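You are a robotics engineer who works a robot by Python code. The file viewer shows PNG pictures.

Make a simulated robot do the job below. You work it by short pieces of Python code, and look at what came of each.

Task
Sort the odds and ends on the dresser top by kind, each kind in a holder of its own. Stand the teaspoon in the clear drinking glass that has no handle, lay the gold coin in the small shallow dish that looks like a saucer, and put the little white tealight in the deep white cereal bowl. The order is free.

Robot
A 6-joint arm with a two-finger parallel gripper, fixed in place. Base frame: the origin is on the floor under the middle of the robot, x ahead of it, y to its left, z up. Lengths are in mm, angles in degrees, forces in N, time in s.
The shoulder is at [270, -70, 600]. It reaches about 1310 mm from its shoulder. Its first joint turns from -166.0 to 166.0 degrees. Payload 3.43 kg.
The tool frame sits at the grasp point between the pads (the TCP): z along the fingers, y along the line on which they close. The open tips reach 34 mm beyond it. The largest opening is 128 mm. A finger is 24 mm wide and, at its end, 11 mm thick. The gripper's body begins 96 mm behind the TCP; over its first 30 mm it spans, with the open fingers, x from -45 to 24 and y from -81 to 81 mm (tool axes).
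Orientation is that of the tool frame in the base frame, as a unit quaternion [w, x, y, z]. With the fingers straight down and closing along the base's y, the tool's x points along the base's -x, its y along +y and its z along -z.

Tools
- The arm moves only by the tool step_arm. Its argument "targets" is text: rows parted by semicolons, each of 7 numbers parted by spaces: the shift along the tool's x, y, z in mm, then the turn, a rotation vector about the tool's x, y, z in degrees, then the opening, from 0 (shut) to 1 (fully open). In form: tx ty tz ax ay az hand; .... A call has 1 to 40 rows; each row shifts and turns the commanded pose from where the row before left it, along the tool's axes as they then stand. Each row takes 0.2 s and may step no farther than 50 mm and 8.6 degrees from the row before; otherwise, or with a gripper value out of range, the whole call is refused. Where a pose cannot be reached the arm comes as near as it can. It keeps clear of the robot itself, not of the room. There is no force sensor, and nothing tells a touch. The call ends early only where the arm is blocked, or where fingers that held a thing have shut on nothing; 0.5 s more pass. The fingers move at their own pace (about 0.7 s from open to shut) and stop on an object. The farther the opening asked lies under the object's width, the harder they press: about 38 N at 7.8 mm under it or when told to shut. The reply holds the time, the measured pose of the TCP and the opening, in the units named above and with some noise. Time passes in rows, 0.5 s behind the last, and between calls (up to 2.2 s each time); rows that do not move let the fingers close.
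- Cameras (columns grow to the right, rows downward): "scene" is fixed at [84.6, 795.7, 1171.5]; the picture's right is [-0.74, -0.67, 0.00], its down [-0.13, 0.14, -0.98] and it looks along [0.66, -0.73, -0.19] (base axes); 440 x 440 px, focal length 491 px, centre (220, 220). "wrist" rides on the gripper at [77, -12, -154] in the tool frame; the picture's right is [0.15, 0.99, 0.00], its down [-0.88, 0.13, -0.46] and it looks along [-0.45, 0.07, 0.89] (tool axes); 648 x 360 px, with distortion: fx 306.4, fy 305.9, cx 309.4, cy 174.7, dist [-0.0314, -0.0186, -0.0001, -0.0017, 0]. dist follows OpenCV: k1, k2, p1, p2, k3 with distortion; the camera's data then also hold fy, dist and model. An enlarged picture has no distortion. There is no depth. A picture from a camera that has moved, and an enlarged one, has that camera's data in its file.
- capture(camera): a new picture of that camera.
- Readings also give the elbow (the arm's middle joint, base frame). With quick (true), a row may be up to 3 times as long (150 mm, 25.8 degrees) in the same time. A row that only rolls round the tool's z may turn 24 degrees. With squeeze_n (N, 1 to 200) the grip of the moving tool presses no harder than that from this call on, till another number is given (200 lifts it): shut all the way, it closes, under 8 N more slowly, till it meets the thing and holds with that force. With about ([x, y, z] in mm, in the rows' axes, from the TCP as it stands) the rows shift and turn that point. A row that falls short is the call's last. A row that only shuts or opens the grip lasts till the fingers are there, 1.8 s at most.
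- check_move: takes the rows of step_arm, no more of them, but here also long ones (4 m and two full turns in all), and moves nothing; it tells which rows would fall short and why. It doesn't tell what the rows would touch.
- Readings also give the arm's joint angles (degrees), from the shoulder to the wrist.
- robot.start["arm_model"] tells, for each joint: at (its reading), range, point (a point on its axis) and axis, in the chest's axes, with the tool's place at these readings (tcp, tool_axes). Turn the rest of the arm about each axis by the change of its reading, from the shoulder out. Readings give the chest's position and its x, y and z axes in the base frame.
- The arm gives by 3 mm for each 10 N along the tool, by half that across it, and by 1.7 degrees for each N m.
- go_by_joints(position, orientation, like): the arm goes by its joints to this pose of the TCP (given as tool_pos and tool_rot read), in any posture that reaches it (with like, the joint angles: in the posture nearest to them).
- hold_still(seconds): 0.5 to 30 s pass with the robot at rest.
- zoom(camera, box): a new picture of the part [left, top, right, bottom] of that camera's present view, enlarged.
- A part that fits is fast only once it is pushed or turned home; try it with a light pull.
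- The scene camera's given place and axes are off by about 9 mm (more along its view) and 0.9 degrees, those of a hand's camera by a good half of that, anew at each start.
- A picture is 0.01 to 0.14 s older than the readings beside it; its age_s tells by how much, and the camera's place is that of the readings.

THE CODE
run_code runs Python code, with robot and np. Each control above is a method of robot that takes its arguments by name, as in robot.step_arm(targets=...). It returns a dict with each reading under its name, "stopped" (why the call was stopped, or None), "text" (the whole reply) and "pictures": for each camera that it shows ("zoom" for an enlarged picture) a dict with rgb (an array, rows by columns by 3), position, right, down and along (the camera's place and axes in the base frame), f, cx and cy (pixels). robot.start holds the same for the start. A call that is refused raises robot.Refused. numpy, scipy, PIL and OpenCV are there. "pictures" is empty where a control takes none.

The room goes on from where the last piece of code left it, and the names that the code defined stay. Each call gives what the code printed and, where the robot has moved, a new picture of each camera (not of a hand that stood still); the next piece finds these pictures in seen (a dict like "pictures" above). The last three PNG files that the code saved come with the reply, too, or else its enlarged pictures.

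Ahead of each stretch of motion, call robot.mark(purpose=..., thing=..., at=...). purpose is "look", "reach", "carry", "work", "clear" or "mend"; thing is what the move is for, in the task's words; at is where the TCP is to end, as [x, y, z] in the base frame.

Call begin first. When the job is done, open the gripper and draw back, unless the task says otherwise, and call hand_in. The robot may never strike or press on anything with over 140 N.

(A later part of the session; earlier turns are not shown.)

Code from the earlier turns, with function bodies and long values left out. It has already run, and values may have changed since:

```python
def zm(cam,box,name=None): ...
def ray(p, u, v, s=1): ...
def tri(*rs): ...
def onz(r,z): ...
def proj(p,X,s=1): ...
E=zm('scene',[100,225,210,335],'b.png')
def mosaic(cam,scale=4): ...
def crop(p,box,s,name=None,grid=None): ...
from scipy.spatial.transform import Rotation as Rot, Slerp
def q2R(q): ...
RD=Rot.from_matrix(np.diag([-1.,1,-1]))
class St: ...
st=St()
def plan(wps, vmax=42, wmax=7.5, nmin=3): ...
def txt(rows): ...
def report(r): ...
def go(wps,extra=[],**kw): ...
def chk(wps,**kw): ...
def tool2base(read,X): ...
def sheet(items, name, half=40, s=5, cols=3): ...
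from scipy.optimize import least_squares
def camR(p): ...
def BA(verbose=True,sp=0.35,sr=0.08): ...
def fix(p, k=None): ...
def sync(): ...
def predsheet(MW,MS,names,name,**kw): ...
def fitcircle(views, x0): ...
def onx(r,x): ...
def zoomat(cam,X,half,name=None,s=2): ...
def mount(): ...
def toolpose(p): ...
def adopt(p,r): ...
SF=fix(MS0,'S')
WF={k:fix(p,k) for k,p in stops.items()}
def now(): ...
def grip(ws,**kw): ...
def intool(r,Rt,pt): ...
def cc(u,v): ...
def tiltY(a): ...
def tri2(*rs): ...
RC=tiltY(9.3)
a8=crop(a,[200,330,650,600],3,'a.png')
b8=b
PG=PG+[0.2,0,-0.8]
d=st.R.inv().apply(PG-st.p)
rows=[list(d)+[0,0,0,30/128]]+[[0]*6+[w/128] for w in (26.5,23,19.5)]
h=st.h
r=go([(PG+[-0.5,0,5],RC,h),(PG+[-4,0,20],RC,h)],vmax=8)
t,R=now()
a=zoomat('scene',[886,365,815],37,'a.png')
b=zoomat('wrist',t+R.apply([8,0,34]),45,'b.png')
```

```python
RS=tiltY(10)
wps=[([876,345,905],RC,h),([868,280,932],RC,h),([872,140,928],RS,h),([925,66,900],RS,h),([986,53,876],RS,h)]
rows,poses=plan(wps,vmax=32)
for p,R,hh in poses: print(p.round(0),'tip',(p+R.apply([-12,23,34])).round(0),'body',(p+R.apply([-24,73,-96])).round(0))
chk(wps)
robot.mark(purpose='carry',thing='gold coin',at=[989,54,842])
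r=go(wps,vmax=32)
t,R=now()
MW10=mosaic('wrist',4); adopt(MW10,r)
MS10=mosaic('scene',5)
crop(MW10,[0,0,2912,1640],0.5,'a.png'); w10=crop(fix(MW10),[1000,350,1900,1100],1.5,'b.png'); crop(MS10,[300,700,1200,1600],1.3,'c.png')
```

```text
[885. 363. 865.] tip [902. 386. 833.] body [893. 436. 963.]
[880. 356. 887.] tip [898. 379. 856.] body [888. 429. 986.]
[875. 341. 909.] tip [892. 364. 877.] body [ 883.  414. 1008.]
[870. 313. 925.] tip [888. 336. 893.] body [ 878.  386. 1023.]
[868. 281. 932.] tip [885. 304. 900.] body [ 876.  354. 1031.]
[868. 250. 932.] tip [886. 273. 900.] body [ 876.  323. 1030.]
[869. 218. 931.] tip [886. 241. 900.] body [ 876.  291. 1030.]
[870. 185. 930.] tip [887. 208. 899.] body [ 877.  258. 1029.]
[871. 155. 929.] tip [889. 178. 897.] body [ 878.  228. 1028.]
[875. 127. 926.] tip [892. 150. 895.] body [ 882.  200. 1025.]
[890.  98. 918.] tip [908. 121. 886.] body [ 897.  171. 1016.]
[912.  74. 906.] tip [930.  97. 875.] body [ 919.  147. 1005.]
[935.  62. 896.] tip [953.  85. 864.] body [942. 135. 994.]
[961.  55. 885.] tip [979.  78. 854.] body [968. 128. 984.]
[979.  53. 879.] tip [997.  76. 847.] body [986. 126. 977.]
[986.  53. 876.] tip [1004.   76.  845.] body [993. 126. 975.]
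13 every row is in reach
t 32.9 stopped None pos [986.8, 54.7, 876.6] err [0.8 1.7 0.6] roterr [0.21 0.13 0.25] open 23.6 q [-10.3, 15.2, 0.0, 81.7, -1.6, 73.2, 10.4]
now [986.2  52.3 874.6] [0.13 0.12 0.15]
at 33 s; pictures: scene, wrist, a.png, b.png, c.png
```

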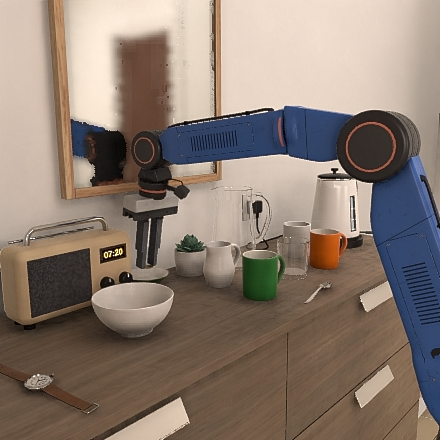

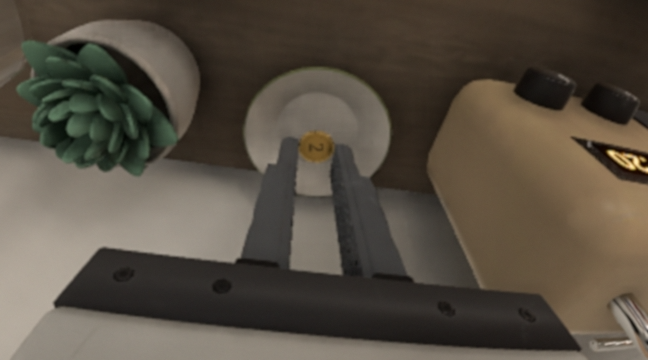

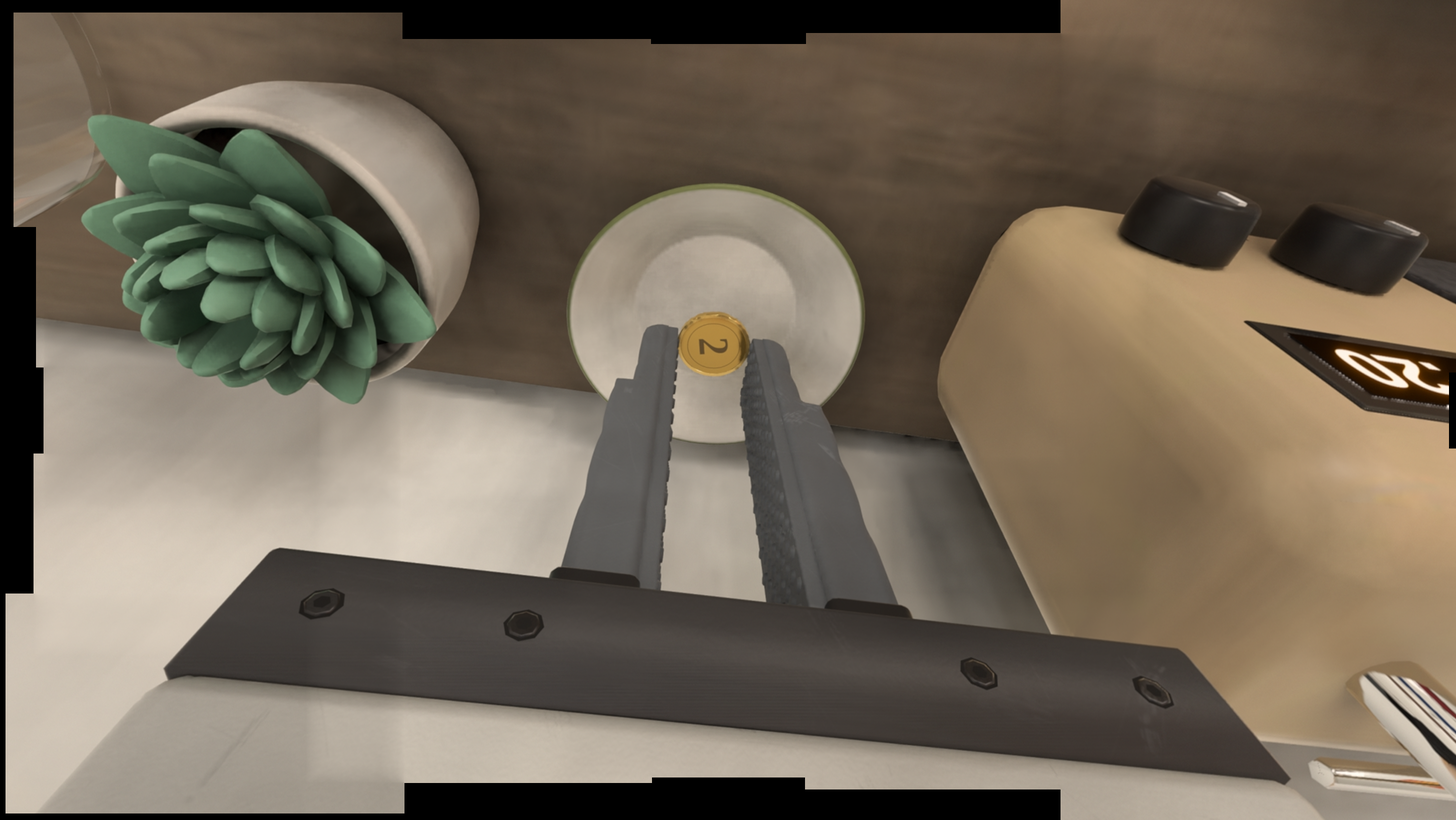

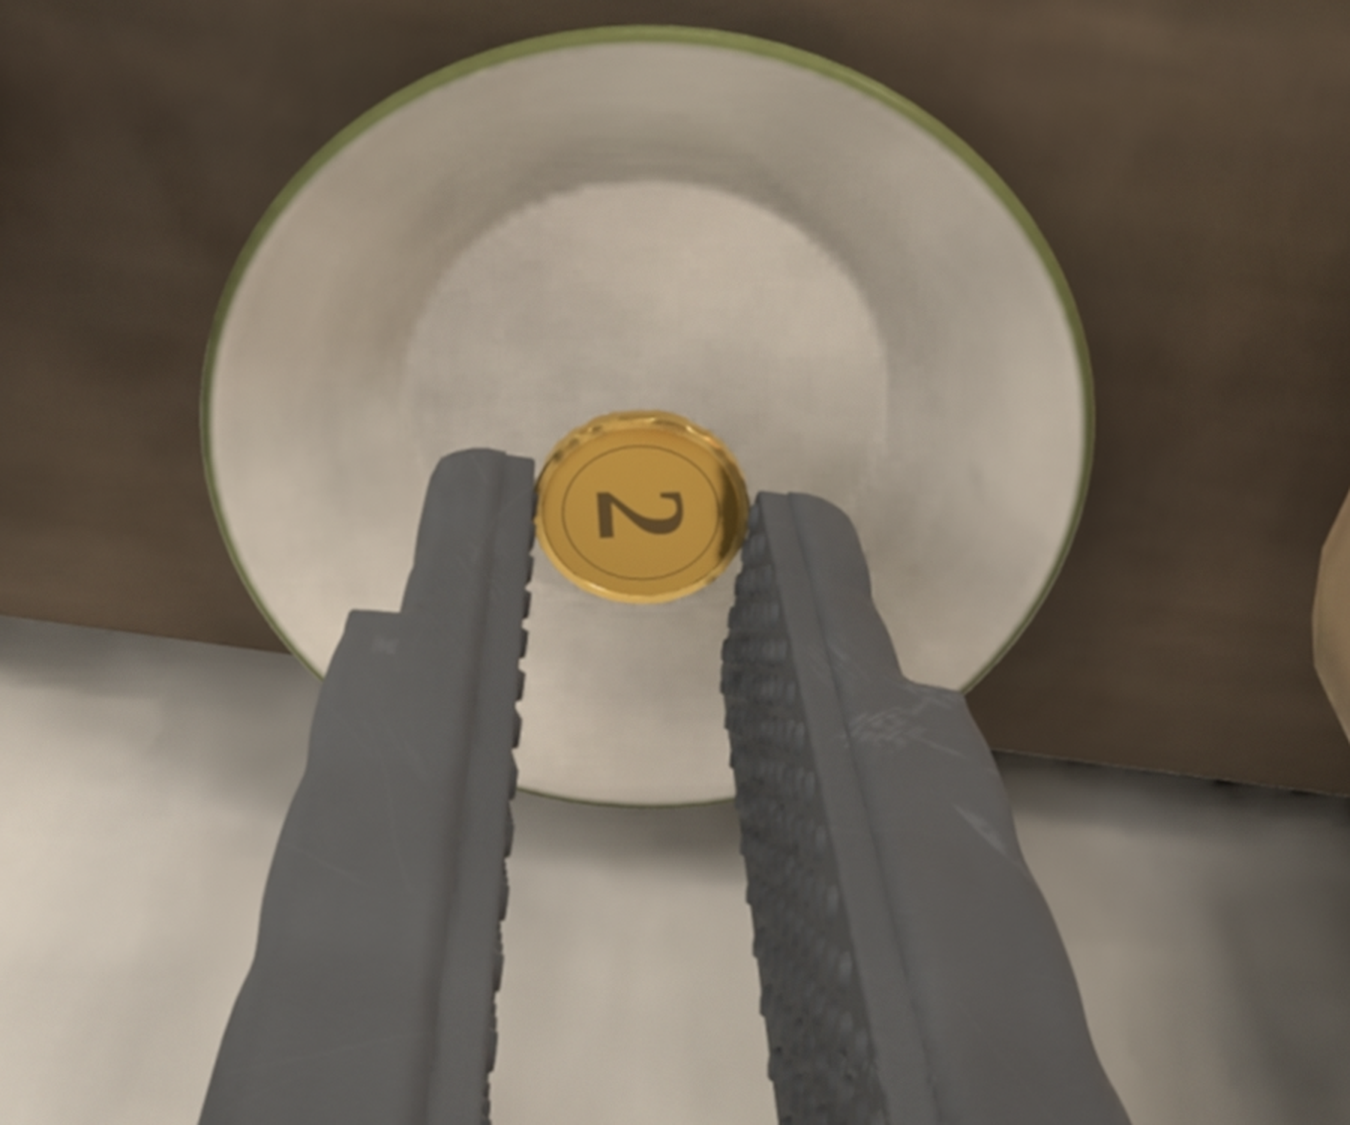

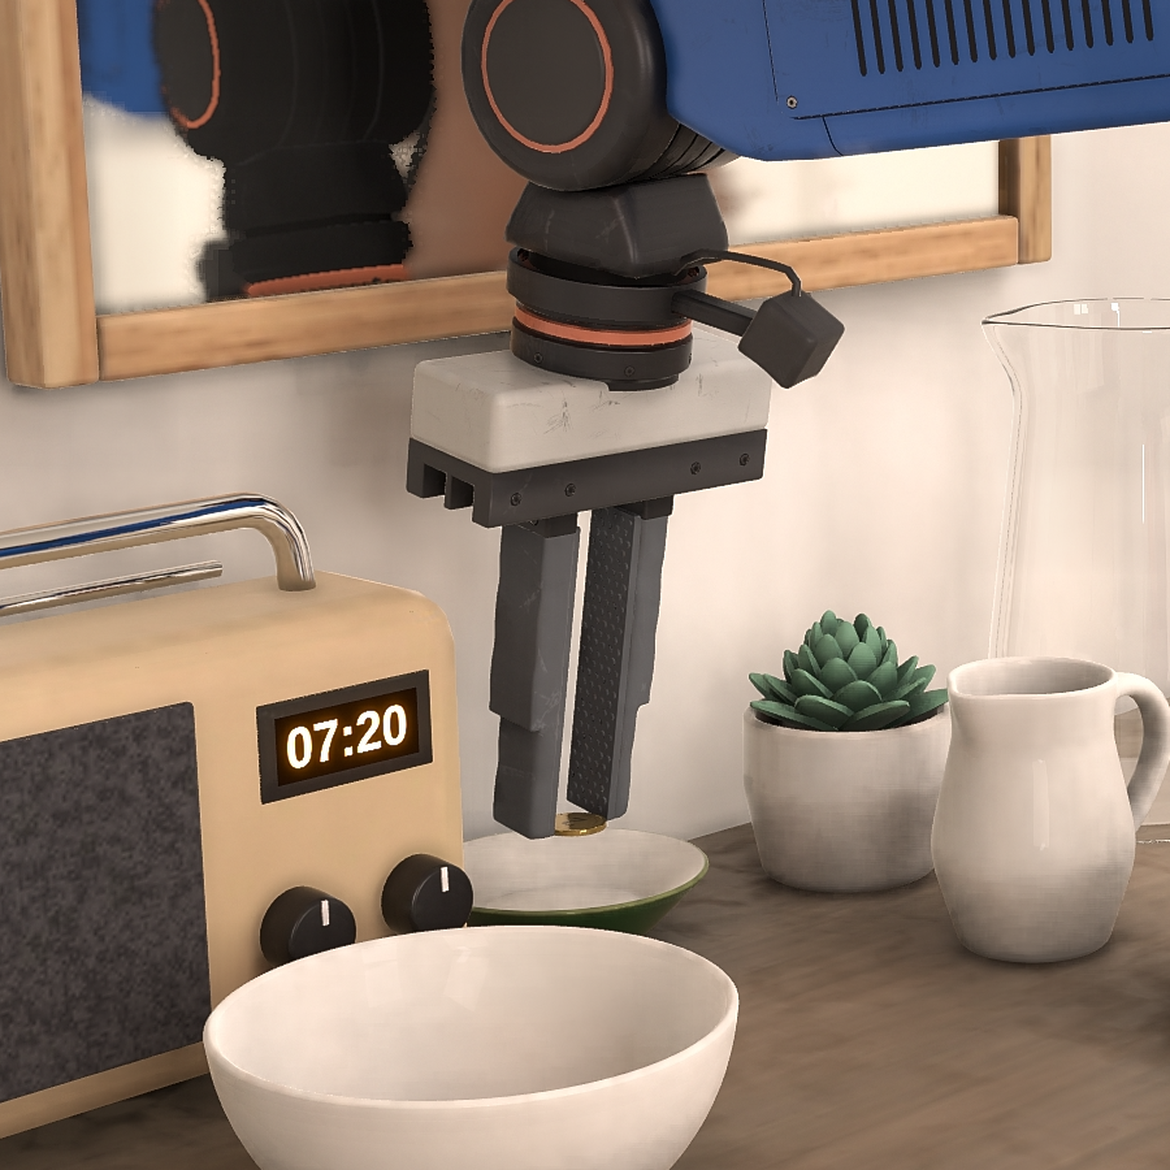

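```python
WF[10]=fix(MW10)
rim10=[(200,410),(650,25),(1095,420),(640,807),(330,140),(980,155),(270,622),(1020,635)]
c,e=fitcircle([(w10,rim10),(SF,np.array([(506,817),(450,802),(410,805)])/0.6),(WF[1],np.array([(196,500),(250,454),(330,481),(225,555)])*2)],[993,54,822,54]); print(c,e)
fl10=[(650,180),(540,203),(450,268),(412,360),(770,207),(850,280),(888,390),(878,465)]
for z in (801,803,805,807):
    P=np.array([onz(ray(w10,*p),z) for p in fl10]); s=least_squares(lambda x:np.hypot(P[:,0]-x[0],P[:,1]-x[1])-x[2],[993,54,30]); print(z,s.x.round(1))
P=np.array([onz(ray(w10,*p),c[2]) for p in rim10]); s=least_squares(lambda x:np.hypot(P[:,0]-x[0],P[:,1]-x[1])-x[2],[993,54,30]); print('rim',s.x.round(1))
print(fitcircle([(w10,fl10),(fix(E,'S'),np.array([(370,407),(320,412),(430,412)])/2)],[993,54,804,31]))
print('radio side',onx(ray(WF[10],1052*2,632*2),990),onx(ray(WF[10],938*2,385*2),990))
```

```text
[990.3  53.8 822.5  54. ] [ 1.4  1.7 -0.4  0.5  2.8 -0.5 -1.9  1.6 -4.3 -0.2  1.3 -6.  -4.4 -4.5
  1.5]
801 [993.5  54.5  31.9]
803 [992.4  54.4  31.6]
805 [991.3  54.2  31.3]
807 [990.3  54.   31.1]
rim [990.3  53.8  54.1]
(array([990.1,  54. , 807.4,  31. ]), array([-0.1, -0.2,  2.5, -2.3,  1.6, -2.4, -1.4,  2.4,  0.3,  1.7, -1.7]))
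radio side [990.  132.6 934.5] [990.  134.6 836.8]
at 33 s; pictures: none, as the robot has not moved
```

```python
robot.mark(purpose='carry',thing='gold coin',at=[985,53.5,842])
r=go([([985,53.5,850],RS,h),([985,53.5,842.3],RS,h)],vmax=12)
now()
a=zoomat('scene',[985,54,815],37,'c.png')
robot.mark(purpose='clear',thing='gold coin',at=[985,53.5,842])
r=grip([29])
t,R=now()
a=zoomat('scene',[985,54,815],37,'a.png'); b=zoomat('wrist',t+R.apply([8,0,34]),70,'b.png')
```

```text
t 34.5 stopped None pos [985.3, 55.7, 843.3] err [0.3 2.2 1. ] roterr [0.21 0.13 0.25] open 23.6 q [-10.5, 15.3, 0.0, 85.4, -1.7, 69.4, 10.7]
now [985.2  54.7 841.9] [ 0.11 -0.01  0.23]
t 35.9 stopped None pos [985.0, 55.6, 843.3] err [0.  2.1 1. ] roterr [ 0.56 -0.1   0.16] open 29.3 q [-10.4, 15.2, 0.0, 85.6, -1.6, 69.1, 10.6]
now [986.3  54.3 844. ] [ 0.34 -0.1   0.13]
at 36 s; pictures: scene, wrist, c.png, a.png, b.png
```

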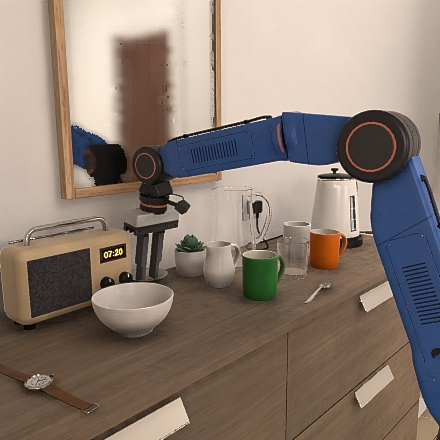

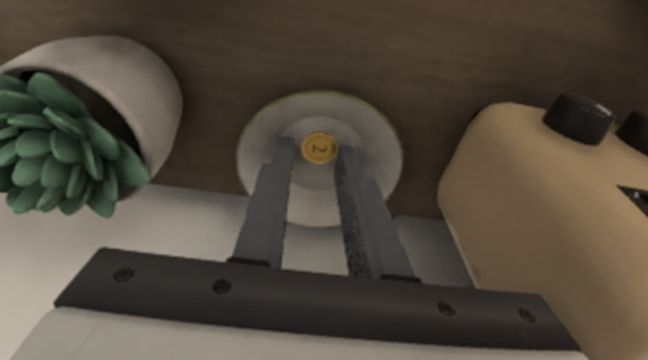

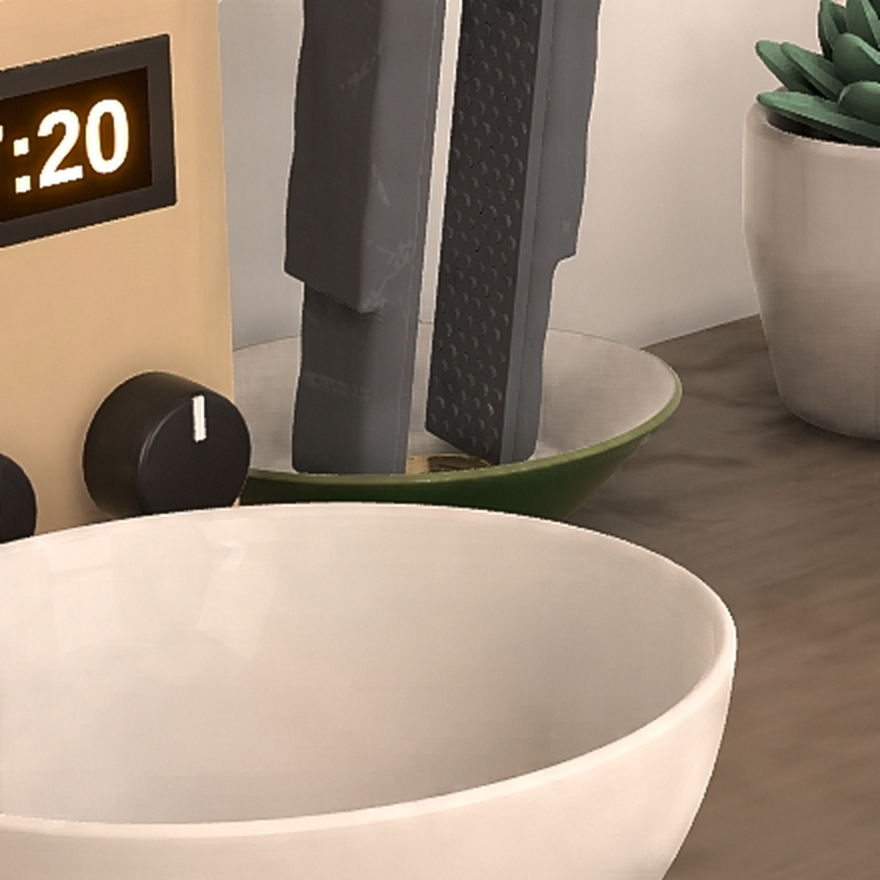

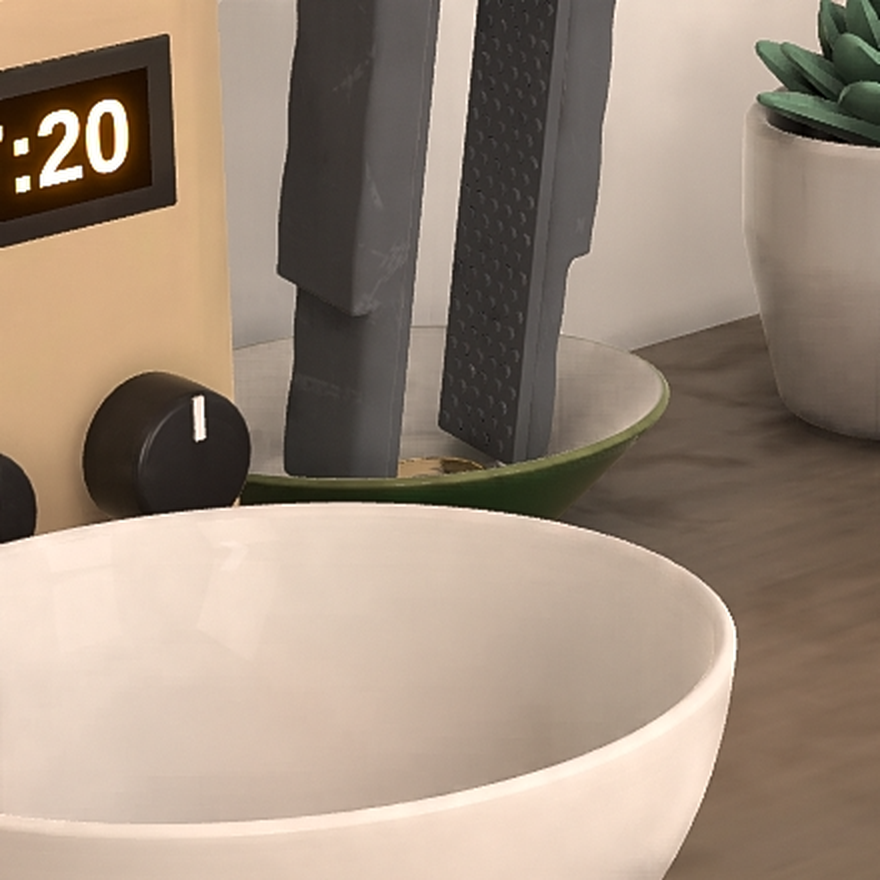

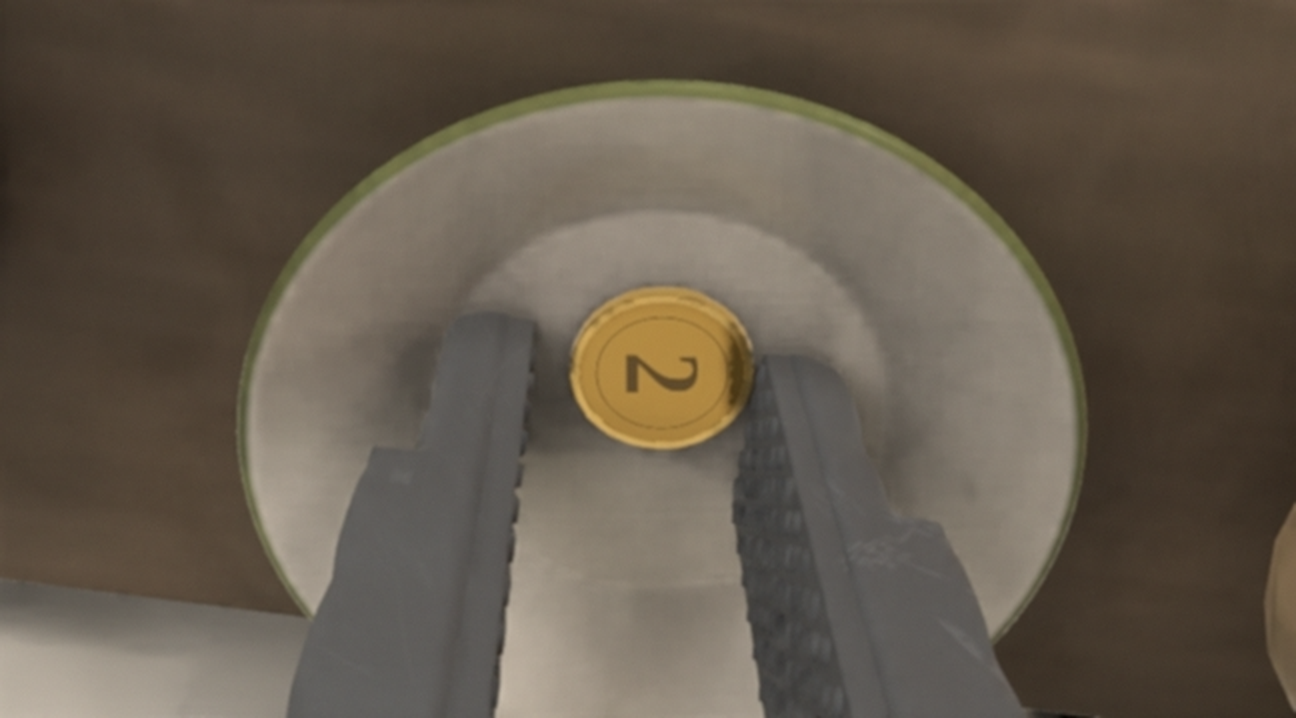

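```python
robot.mark(purpose='clear',thing='gold coin',at=[980,52.5,872])
h=st.h
r=go([([985,53,849],RS,h),([980,52.5,872],RS,h)],vmax=12)
t,R=now()
a=zoomat('scene',[985,54,825],37,'a.png'); b=zoomat('wrist',[990,56,807],70,'b.png')
bw=crop(fix(MS10,'S'),[420,1370,900,1730],2.8,'c.png')
```

```text
t 37.3 stopped None pos [980.1, 53.6, 872.0] err [0.1 1.1 0. ] roterr [ 0.67 -0.1   0.29] open 29.3 q [-10.4, 14.5, 0.0, 83.2, -1.4, 72.2, 10.5]
now [980.3  53.4 872.5] [ 0.36 -0.1   0.21]
at 37 s; pictures: scene, wrist, a.png, b.png, c.png
```

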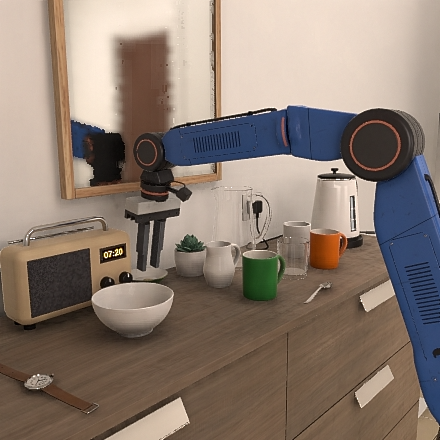

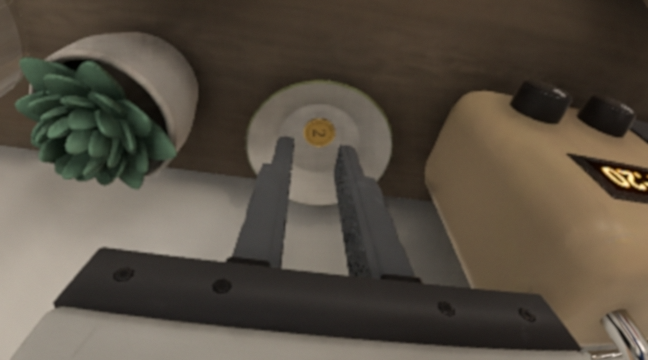

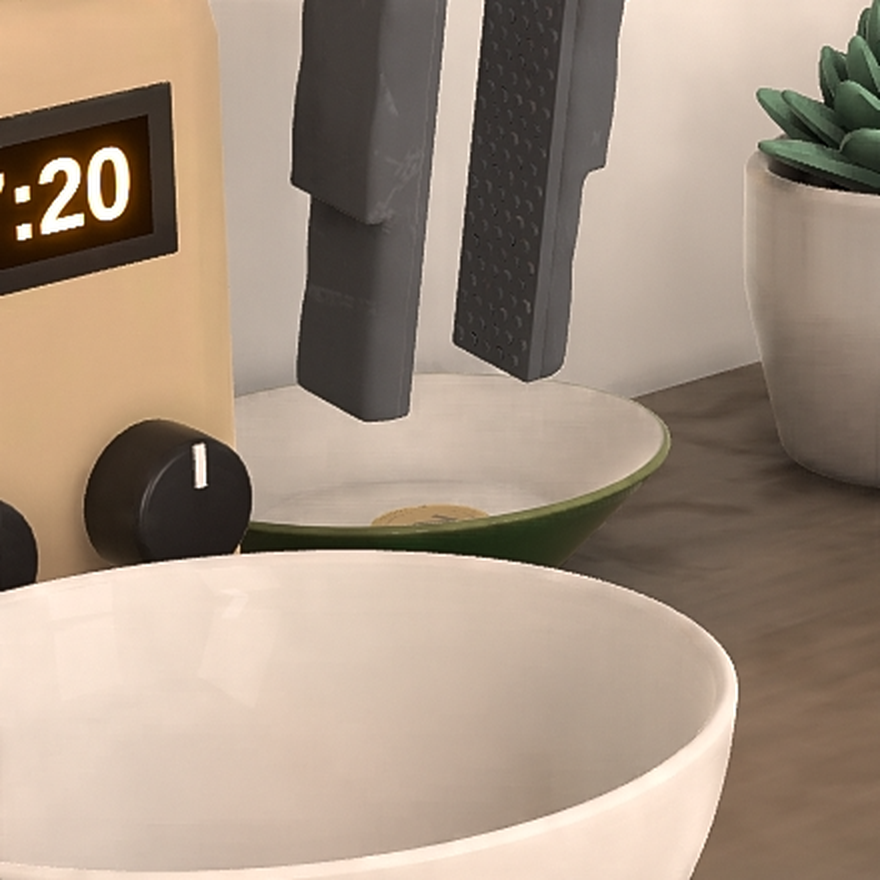

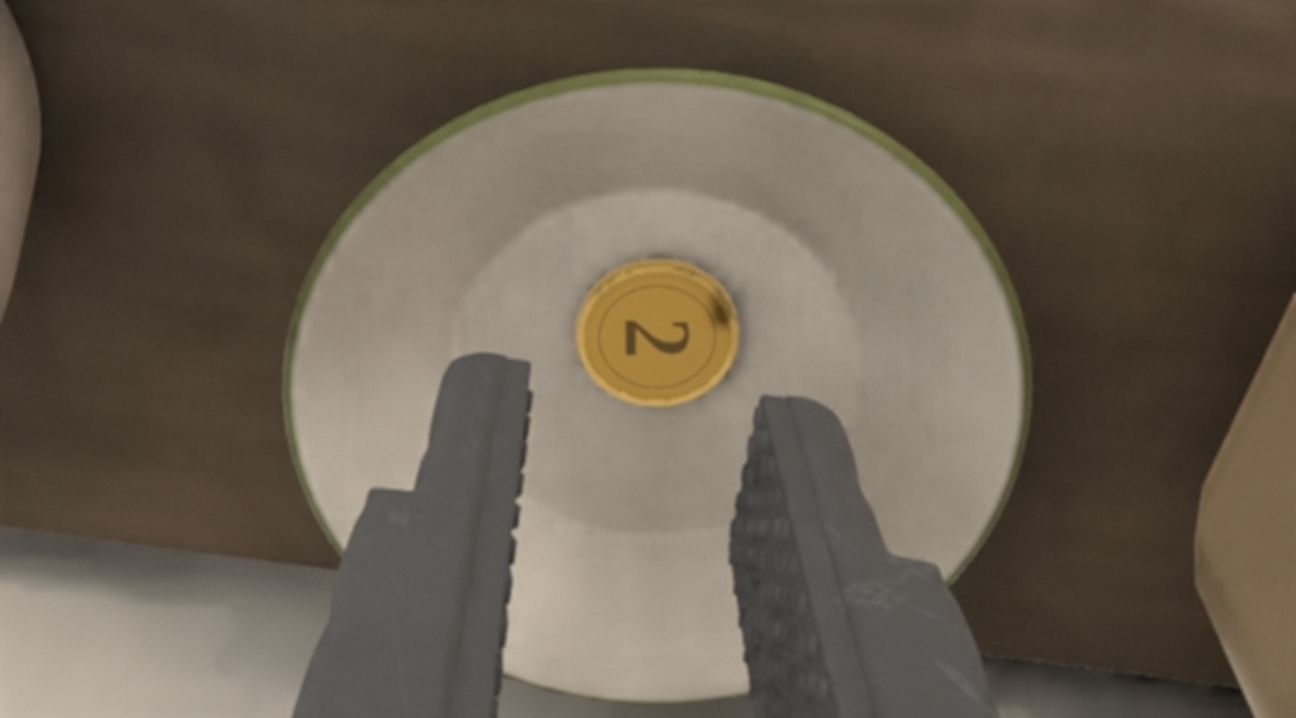

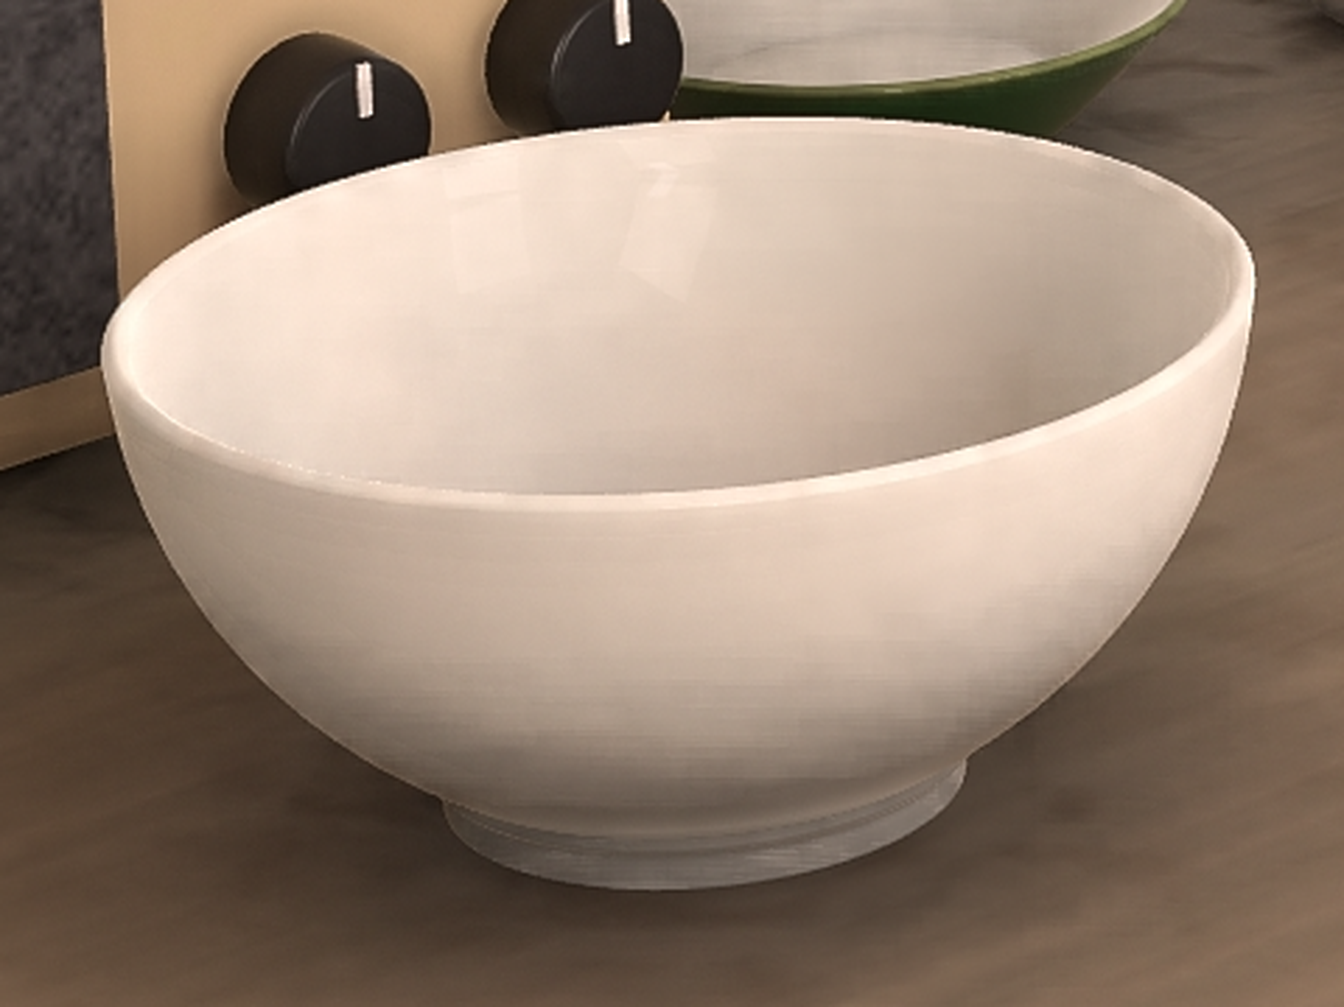

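```python
L=[(102,365),(112,420),(135,485),(170,555),(215,620),(270,680),(340,738),(400,777),(440,798)]
Rr=[(1255,280),(1246,360),(1228,440),(1195,520),(1150,590),(1090,657),(1030,712),(970,756)]
for z in (866,862,858,854,850,846,842,835,825,815):
    print(z,[round(min(np.hypot(*(onz(ray(bw,*p),z)[:2]-[794.3,248.5])) for p in np.array([np.interp(np.linspace(0,len(S)-1,60),range(len(S)),np.array(S)[:,i]) for i in (0,1)]).T),1) for S in (L,Rr)])
# neighbours
k=1/0.6
print('green',fitcircle([(SF,np.array([(728,763),(833,761),(780,750),(780,777)])*k),(WF[5],np.array([(70,301),(261,440),(180,525),(200,352),(80,497)])*2)],[730,-50,895,40]))
print('creamer base',onz(ray(SF,660*k,864*k),799))
```

```text
866 [np.float64(74.8), np.float64(75.0)]
862 [np.float64(74.4), np.float64(74.5)]
858 [np.float64(73.9), np.float64(74.0)]
854 [np.float64(72.8), np.float64(73.2)]
850 [np.float64(71.6), np.float64(72.2)]
846 [np.float64(70.1), np.float64(71.3)]
842 [np.float64(68.5), np.float64(69.6)]
835 [np.float64(64.8), np.float64(66.1)]
825 [np.float64(57.8), np.float64(58.8)]
815 [np.float64(48.4), np.float64(49.2)]
green (array([728.9, -49.2, 896.2,  37.7]), array([-1.4,  5.2, -0.4,  1.1, -1.4,  1.1,  0.3, -0.6, -0.8]))
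creamer base [833.  -34.4 799. ]
at 37 s; pictures: none, as the robot has not moved
```

```python
def tiltX(a): return Rot.from_rotvec([np.radians(a),0,0])*RD
RB=tiltX(13.7); PB=np.array([794.0,248.5-74.9-0.7,876.0]); zb_=RB.apply([0,0,1])
mid=Slerp([0,1],Rot.concatenate([RS,RB]))
wps=[([930,62,903],mid(0.1),h),([835,125,922],mid(0.75),h),(PB-38*zb_,RB,h),(PB,RB,h)]
rows,poses=plan(wps,vmax=32)
for p,R,hh in poses: print(p.round(0),'tip+',(p+R.apply([0,26,34])).round(0),'tip-',(p+R.apply([0,-14,34])).round(0),'body',(p+R.apply([-24,73,-96])).round(0))
chk(wps)
robot.mark(purpose='mend',thing='deep white cereal bowl',at=PB.round(1).tolist())
r=go(wps,vmax=32)
t,R=now()
a=zoomat('scene',[794,230,850],55,'a.png'); z=robot.zoom(camera='wrist',box=[220,10,620,250])['pictures']['zoom']; b=crop(fix(z),[0,0,648,359],2,'b.png')
```

```text
[972.  53. 878.] tip+ [978.  79. 845.] tip- [978.  39. 845.] body [979. 126. 977.]
[953.  56. 892.] tip+ [959.  82. 858.] tip- [959.  42. 858.] body [961. 128. 991.]
[927.  63. 904.] tip+ [932.  90. 871.] tip- [932.  50. 870.] body [ 936.  133. 1004.]
[901.  75. 912.] tip+ [906. 103. 879.] tip- [906.  63. 877.] body [ 912.  142. 1014.]
[875.  93. 918.] tip+ [878. 122. 887.] tip- [879.  82. 882.] body [ 889.  155. 1023.]
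[850. 113. 921.] tip+ [852. 144. 892.] tip- [852. 104. 886.] body [ 868.  170. 1029.]
[825. 133. 922.] tip+ [826. 165. 893.] tip- [826. 126. 886.] body [ 846.  186. 1031.]
[799. 156. 917.] tip+ [799. 189. 890.] tip- [799. 151. 880.] body [ 822.  205. 1027.]
[794. 168. 904.] tip+ [794. 202. 878.] tip- [794. 163. 868.] body [ 818.  216. 1015.]
[794. 172. 885.] tip+ [794. 206. 858.] tip- [794. 167. 848.] body [818. 220. 995.]
[794. 173. 876.] tip+ [794. 206. 849.] tip- [794. 167. 840.] body [818. 221. 987.]
9 every row is in reach
t 40.2 stopped None pos [793.8, 173.7, 877.0] err [-0.2  0.8  1. ] roterr [ 0.19 -0.1  -0.13] open 29.3 q [-19.4, 2.1, 0.0, 98.7, 13.4, 74.8, 16.4]
now [793.8 173.9 875.7] [ 0.03 -0.1  -0.06]
at 40 s; pictures: scene, wrist, a.png, b.png
```

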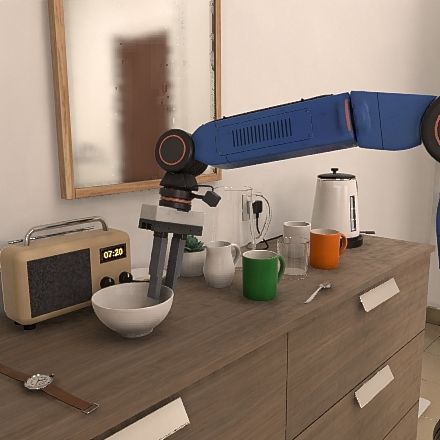

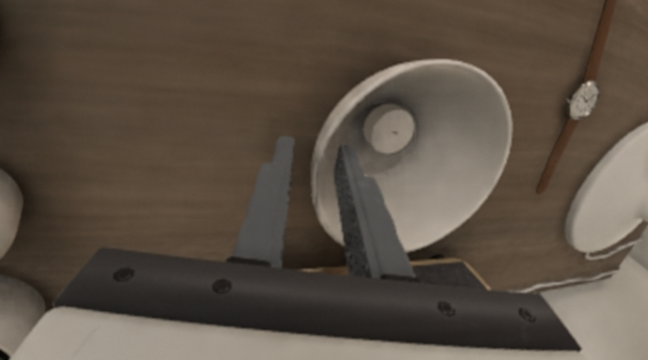

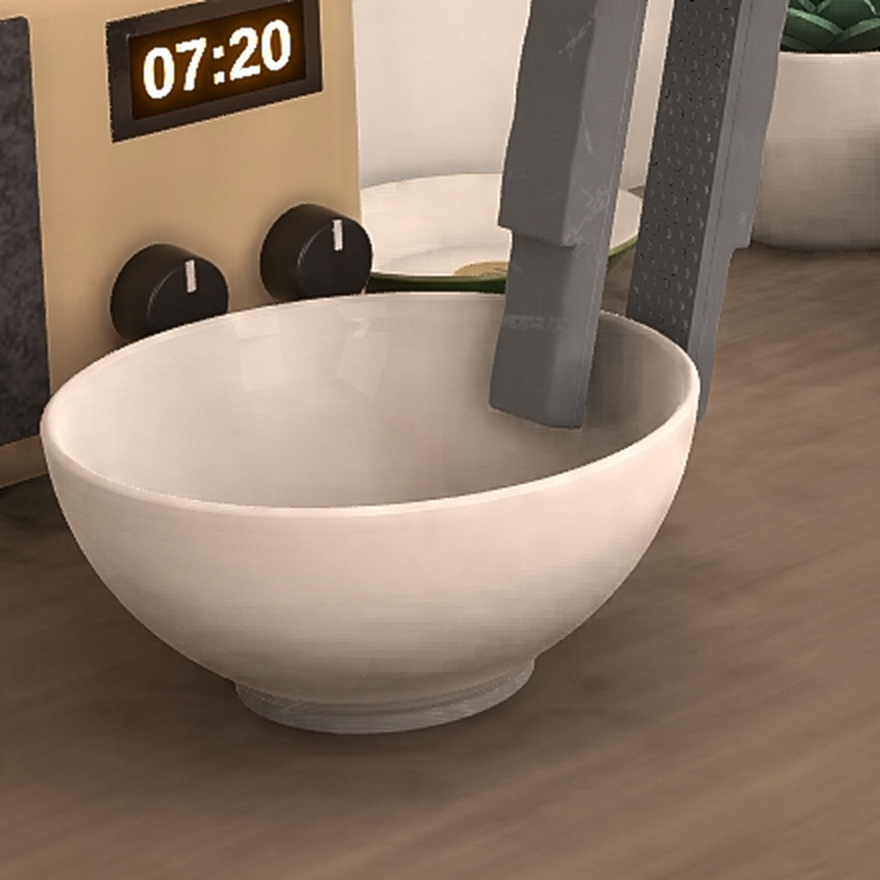

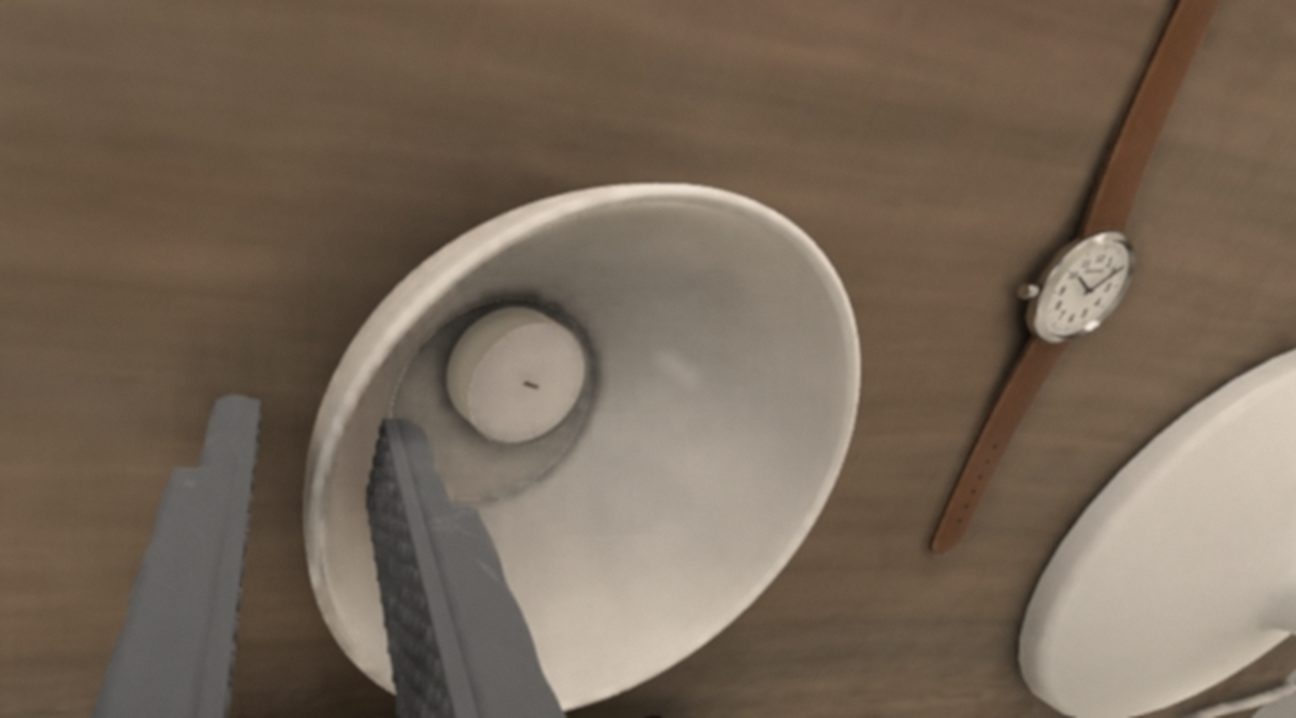

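```python
robot.mark(purpose='mend',thing='deep white cereal bowl',at=PB.round(1).tolist())
r=grip([13,0],squeeze_n=35)
t,R=now()
a=zoomat('scene',[794,230,850],55,'a.png'); z=robot.zoom(camera='wrist',box=[220,10,620,250])['pictures']['zoom']; b=crop(fix(z),[0,0,648,359],2,'b.png')
```

```text
t 40.9 stopped None pos [793.4, 173.9, 876.5] err [-0.6  1.   0.5] roterr [ 0.19 -0.1  -0.13] open 11.8 q [-19.4, 2.1, 0.0, 98.7, 13.5, 74.8, 16.4]
now [793.3 174.1 875.2] [ 0.05 -0.05 -0.05]
at 41 s; pictures: scene, wrist, a.png, b.png
```

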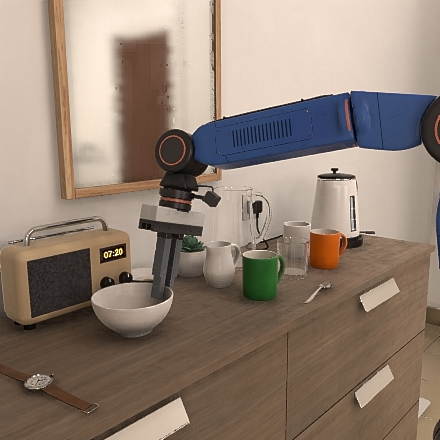

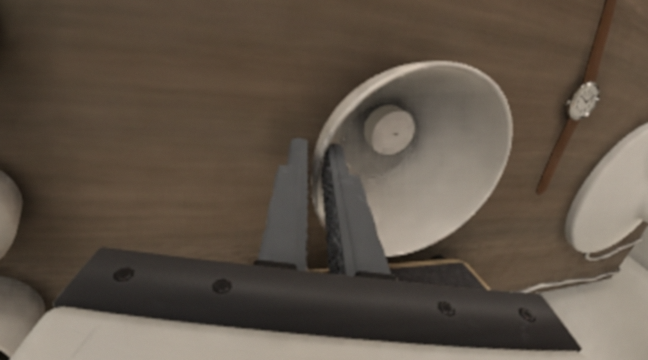

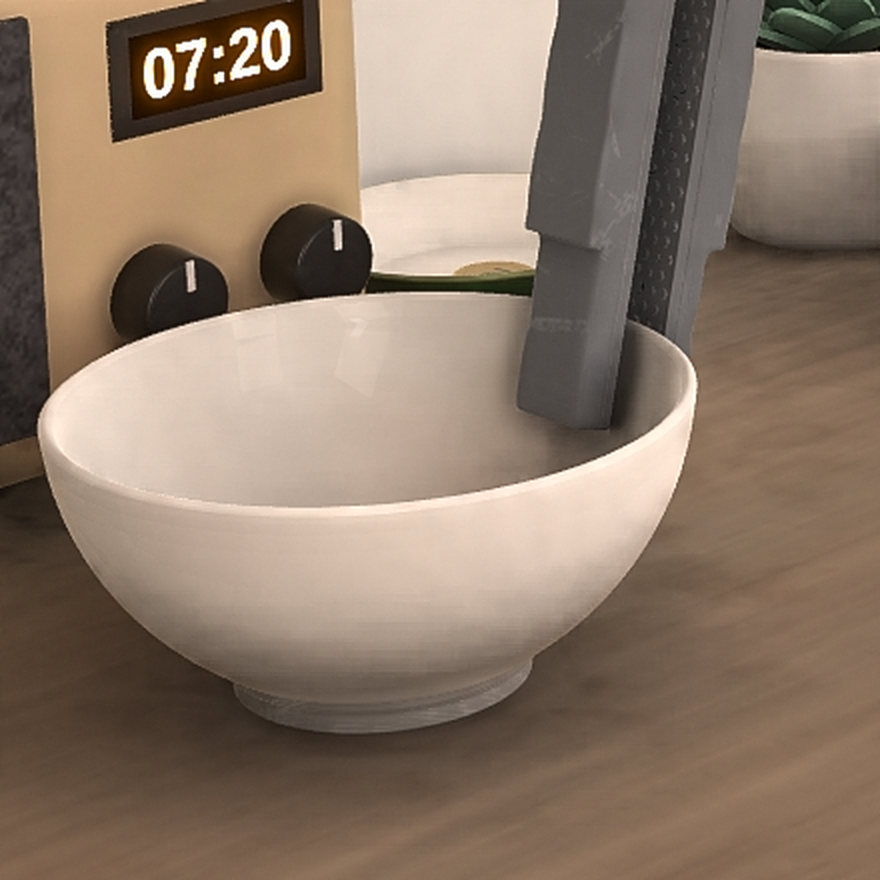

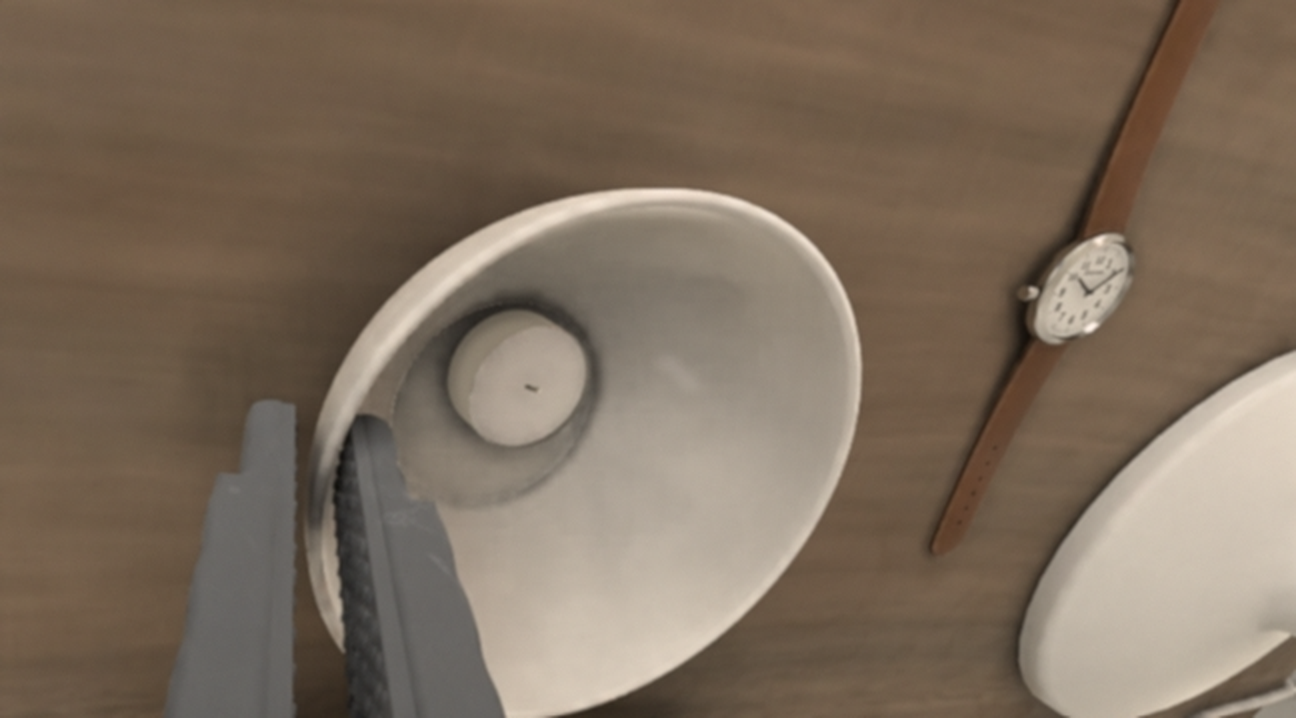

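```python
PB2=PB+[700-795,119.3-248.8,0]
robot.mark(purpose='mend',thing='deep white cereal bowl',at=PB2.round(1).tolist())
rows,poses=plan([(PB+[-2,-3,9],RB,0)],vmax=5)
r=robot.step_arm(targets=txt([[0]*7]*2+rows)); st.p,st.R,_=poses[-1]; st.h=0; st.last=r; report(r)
t,R=now()
a=zoomat('scene',[794,230,850],55,'a.png'); z=robot.zoom(camera='wrist',box=[220,10,620,250])['pictures']['zoom']; b=crop(fix(z),[0,0,648,359],2,'b.png')
```

```text
t 42.5 stopped None pos [793.3, 169.2, 884.9] err [ 1.3 -0.7 -0.1] roterr [-0.26  0.13 -0.1 ] open 11.6 q [-19.3, 1.9, 0.0, 97.9, 13.0, 76.0, 16.7]
now [792.3 170.6 884.6] [-0.4   0.08 -0.17]
at 43 s; pictures: scene, wrist, a.png, b.png
```

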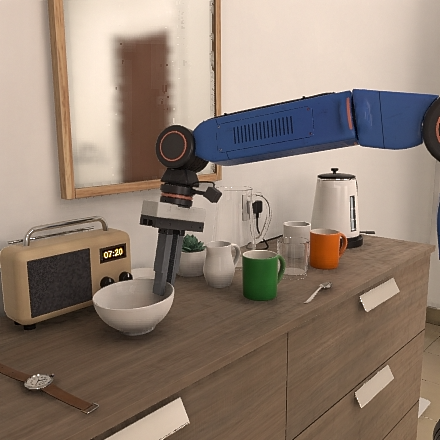

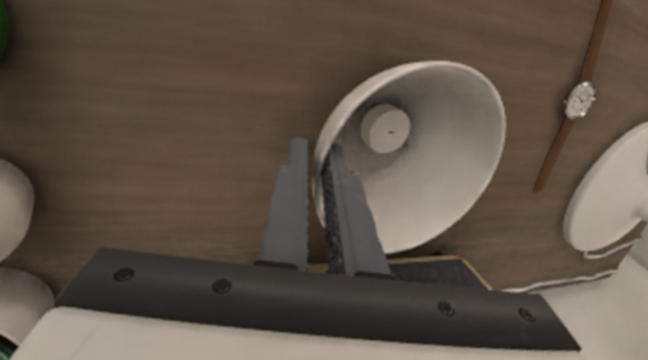

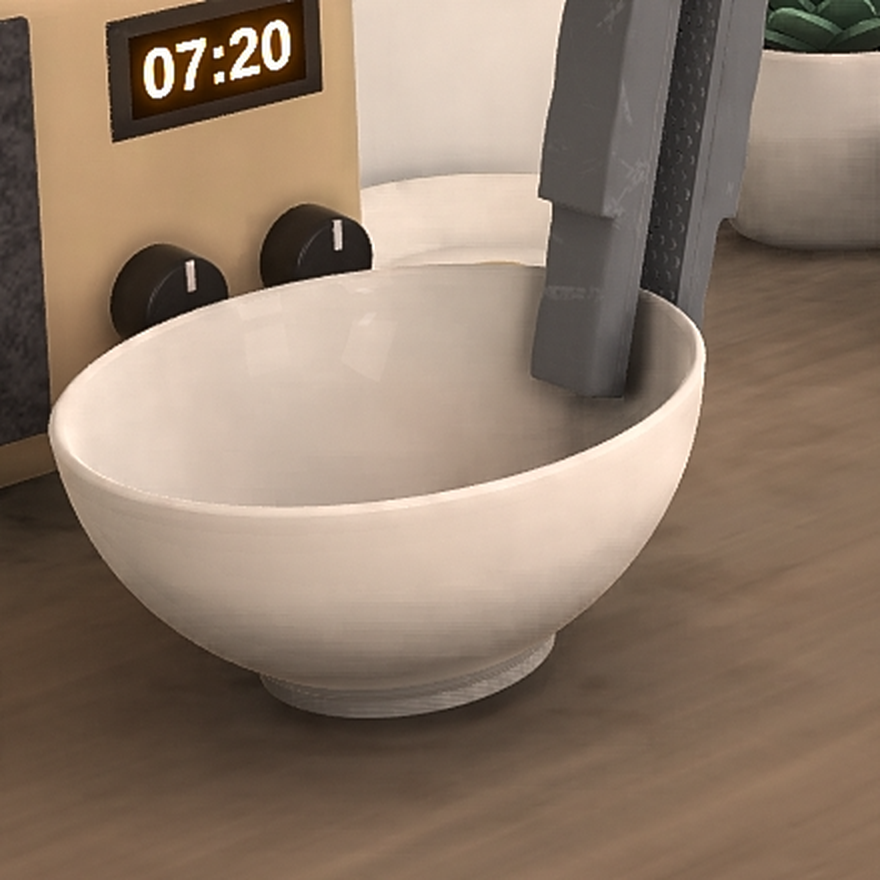

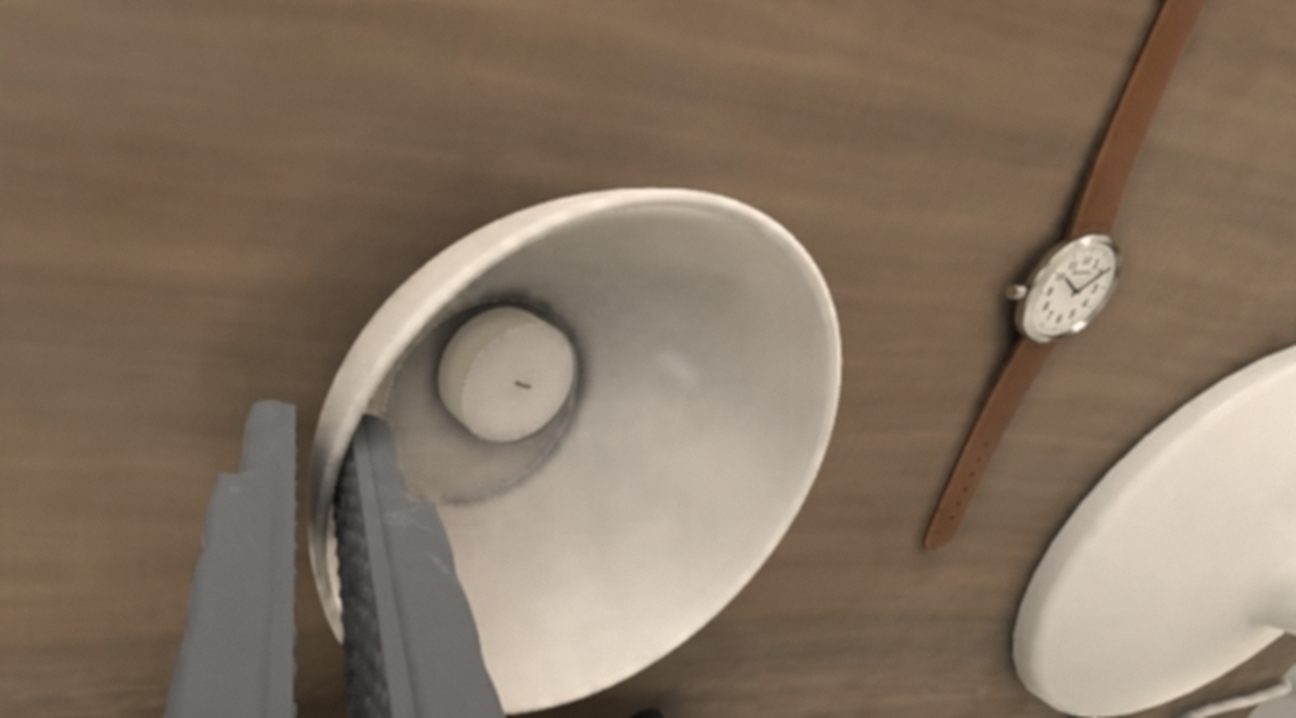

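```python
robot.mark(purpose='mend',thing='deep white cereal bowl',at=PB2.round(1).tolist())
r=go([((PB+PB2)/2+[0,0,11],RB,0),(PB2+[4,5,9],RB,0),(PB2,RB,0)],vmax=20)
t,R=now()
a=zoomat('scene',[700,105,850],55,'a.png'); z=robot.zoom(camera='wrist',box=[220,10,620,250])['pictures']['zoom']; b=crop(fix(z),[0,0,648,359],2,'b.png')
```

```text
t 45.1 stopped None pos [700.3, 41.9, 878.3] err [ 1.3 -1.5  2.3] roterr [ 1.12 -0.33 -0.15] open 11.7 q [-6.6, -10.2, 0.0, 111.2, 14.9, 77.3, 3.6]
now [700.2  43.4 877.2] [ 1.   -0.3  -0.18]
at 45 s; pictures: scene, wrist, a.png, b.png
```

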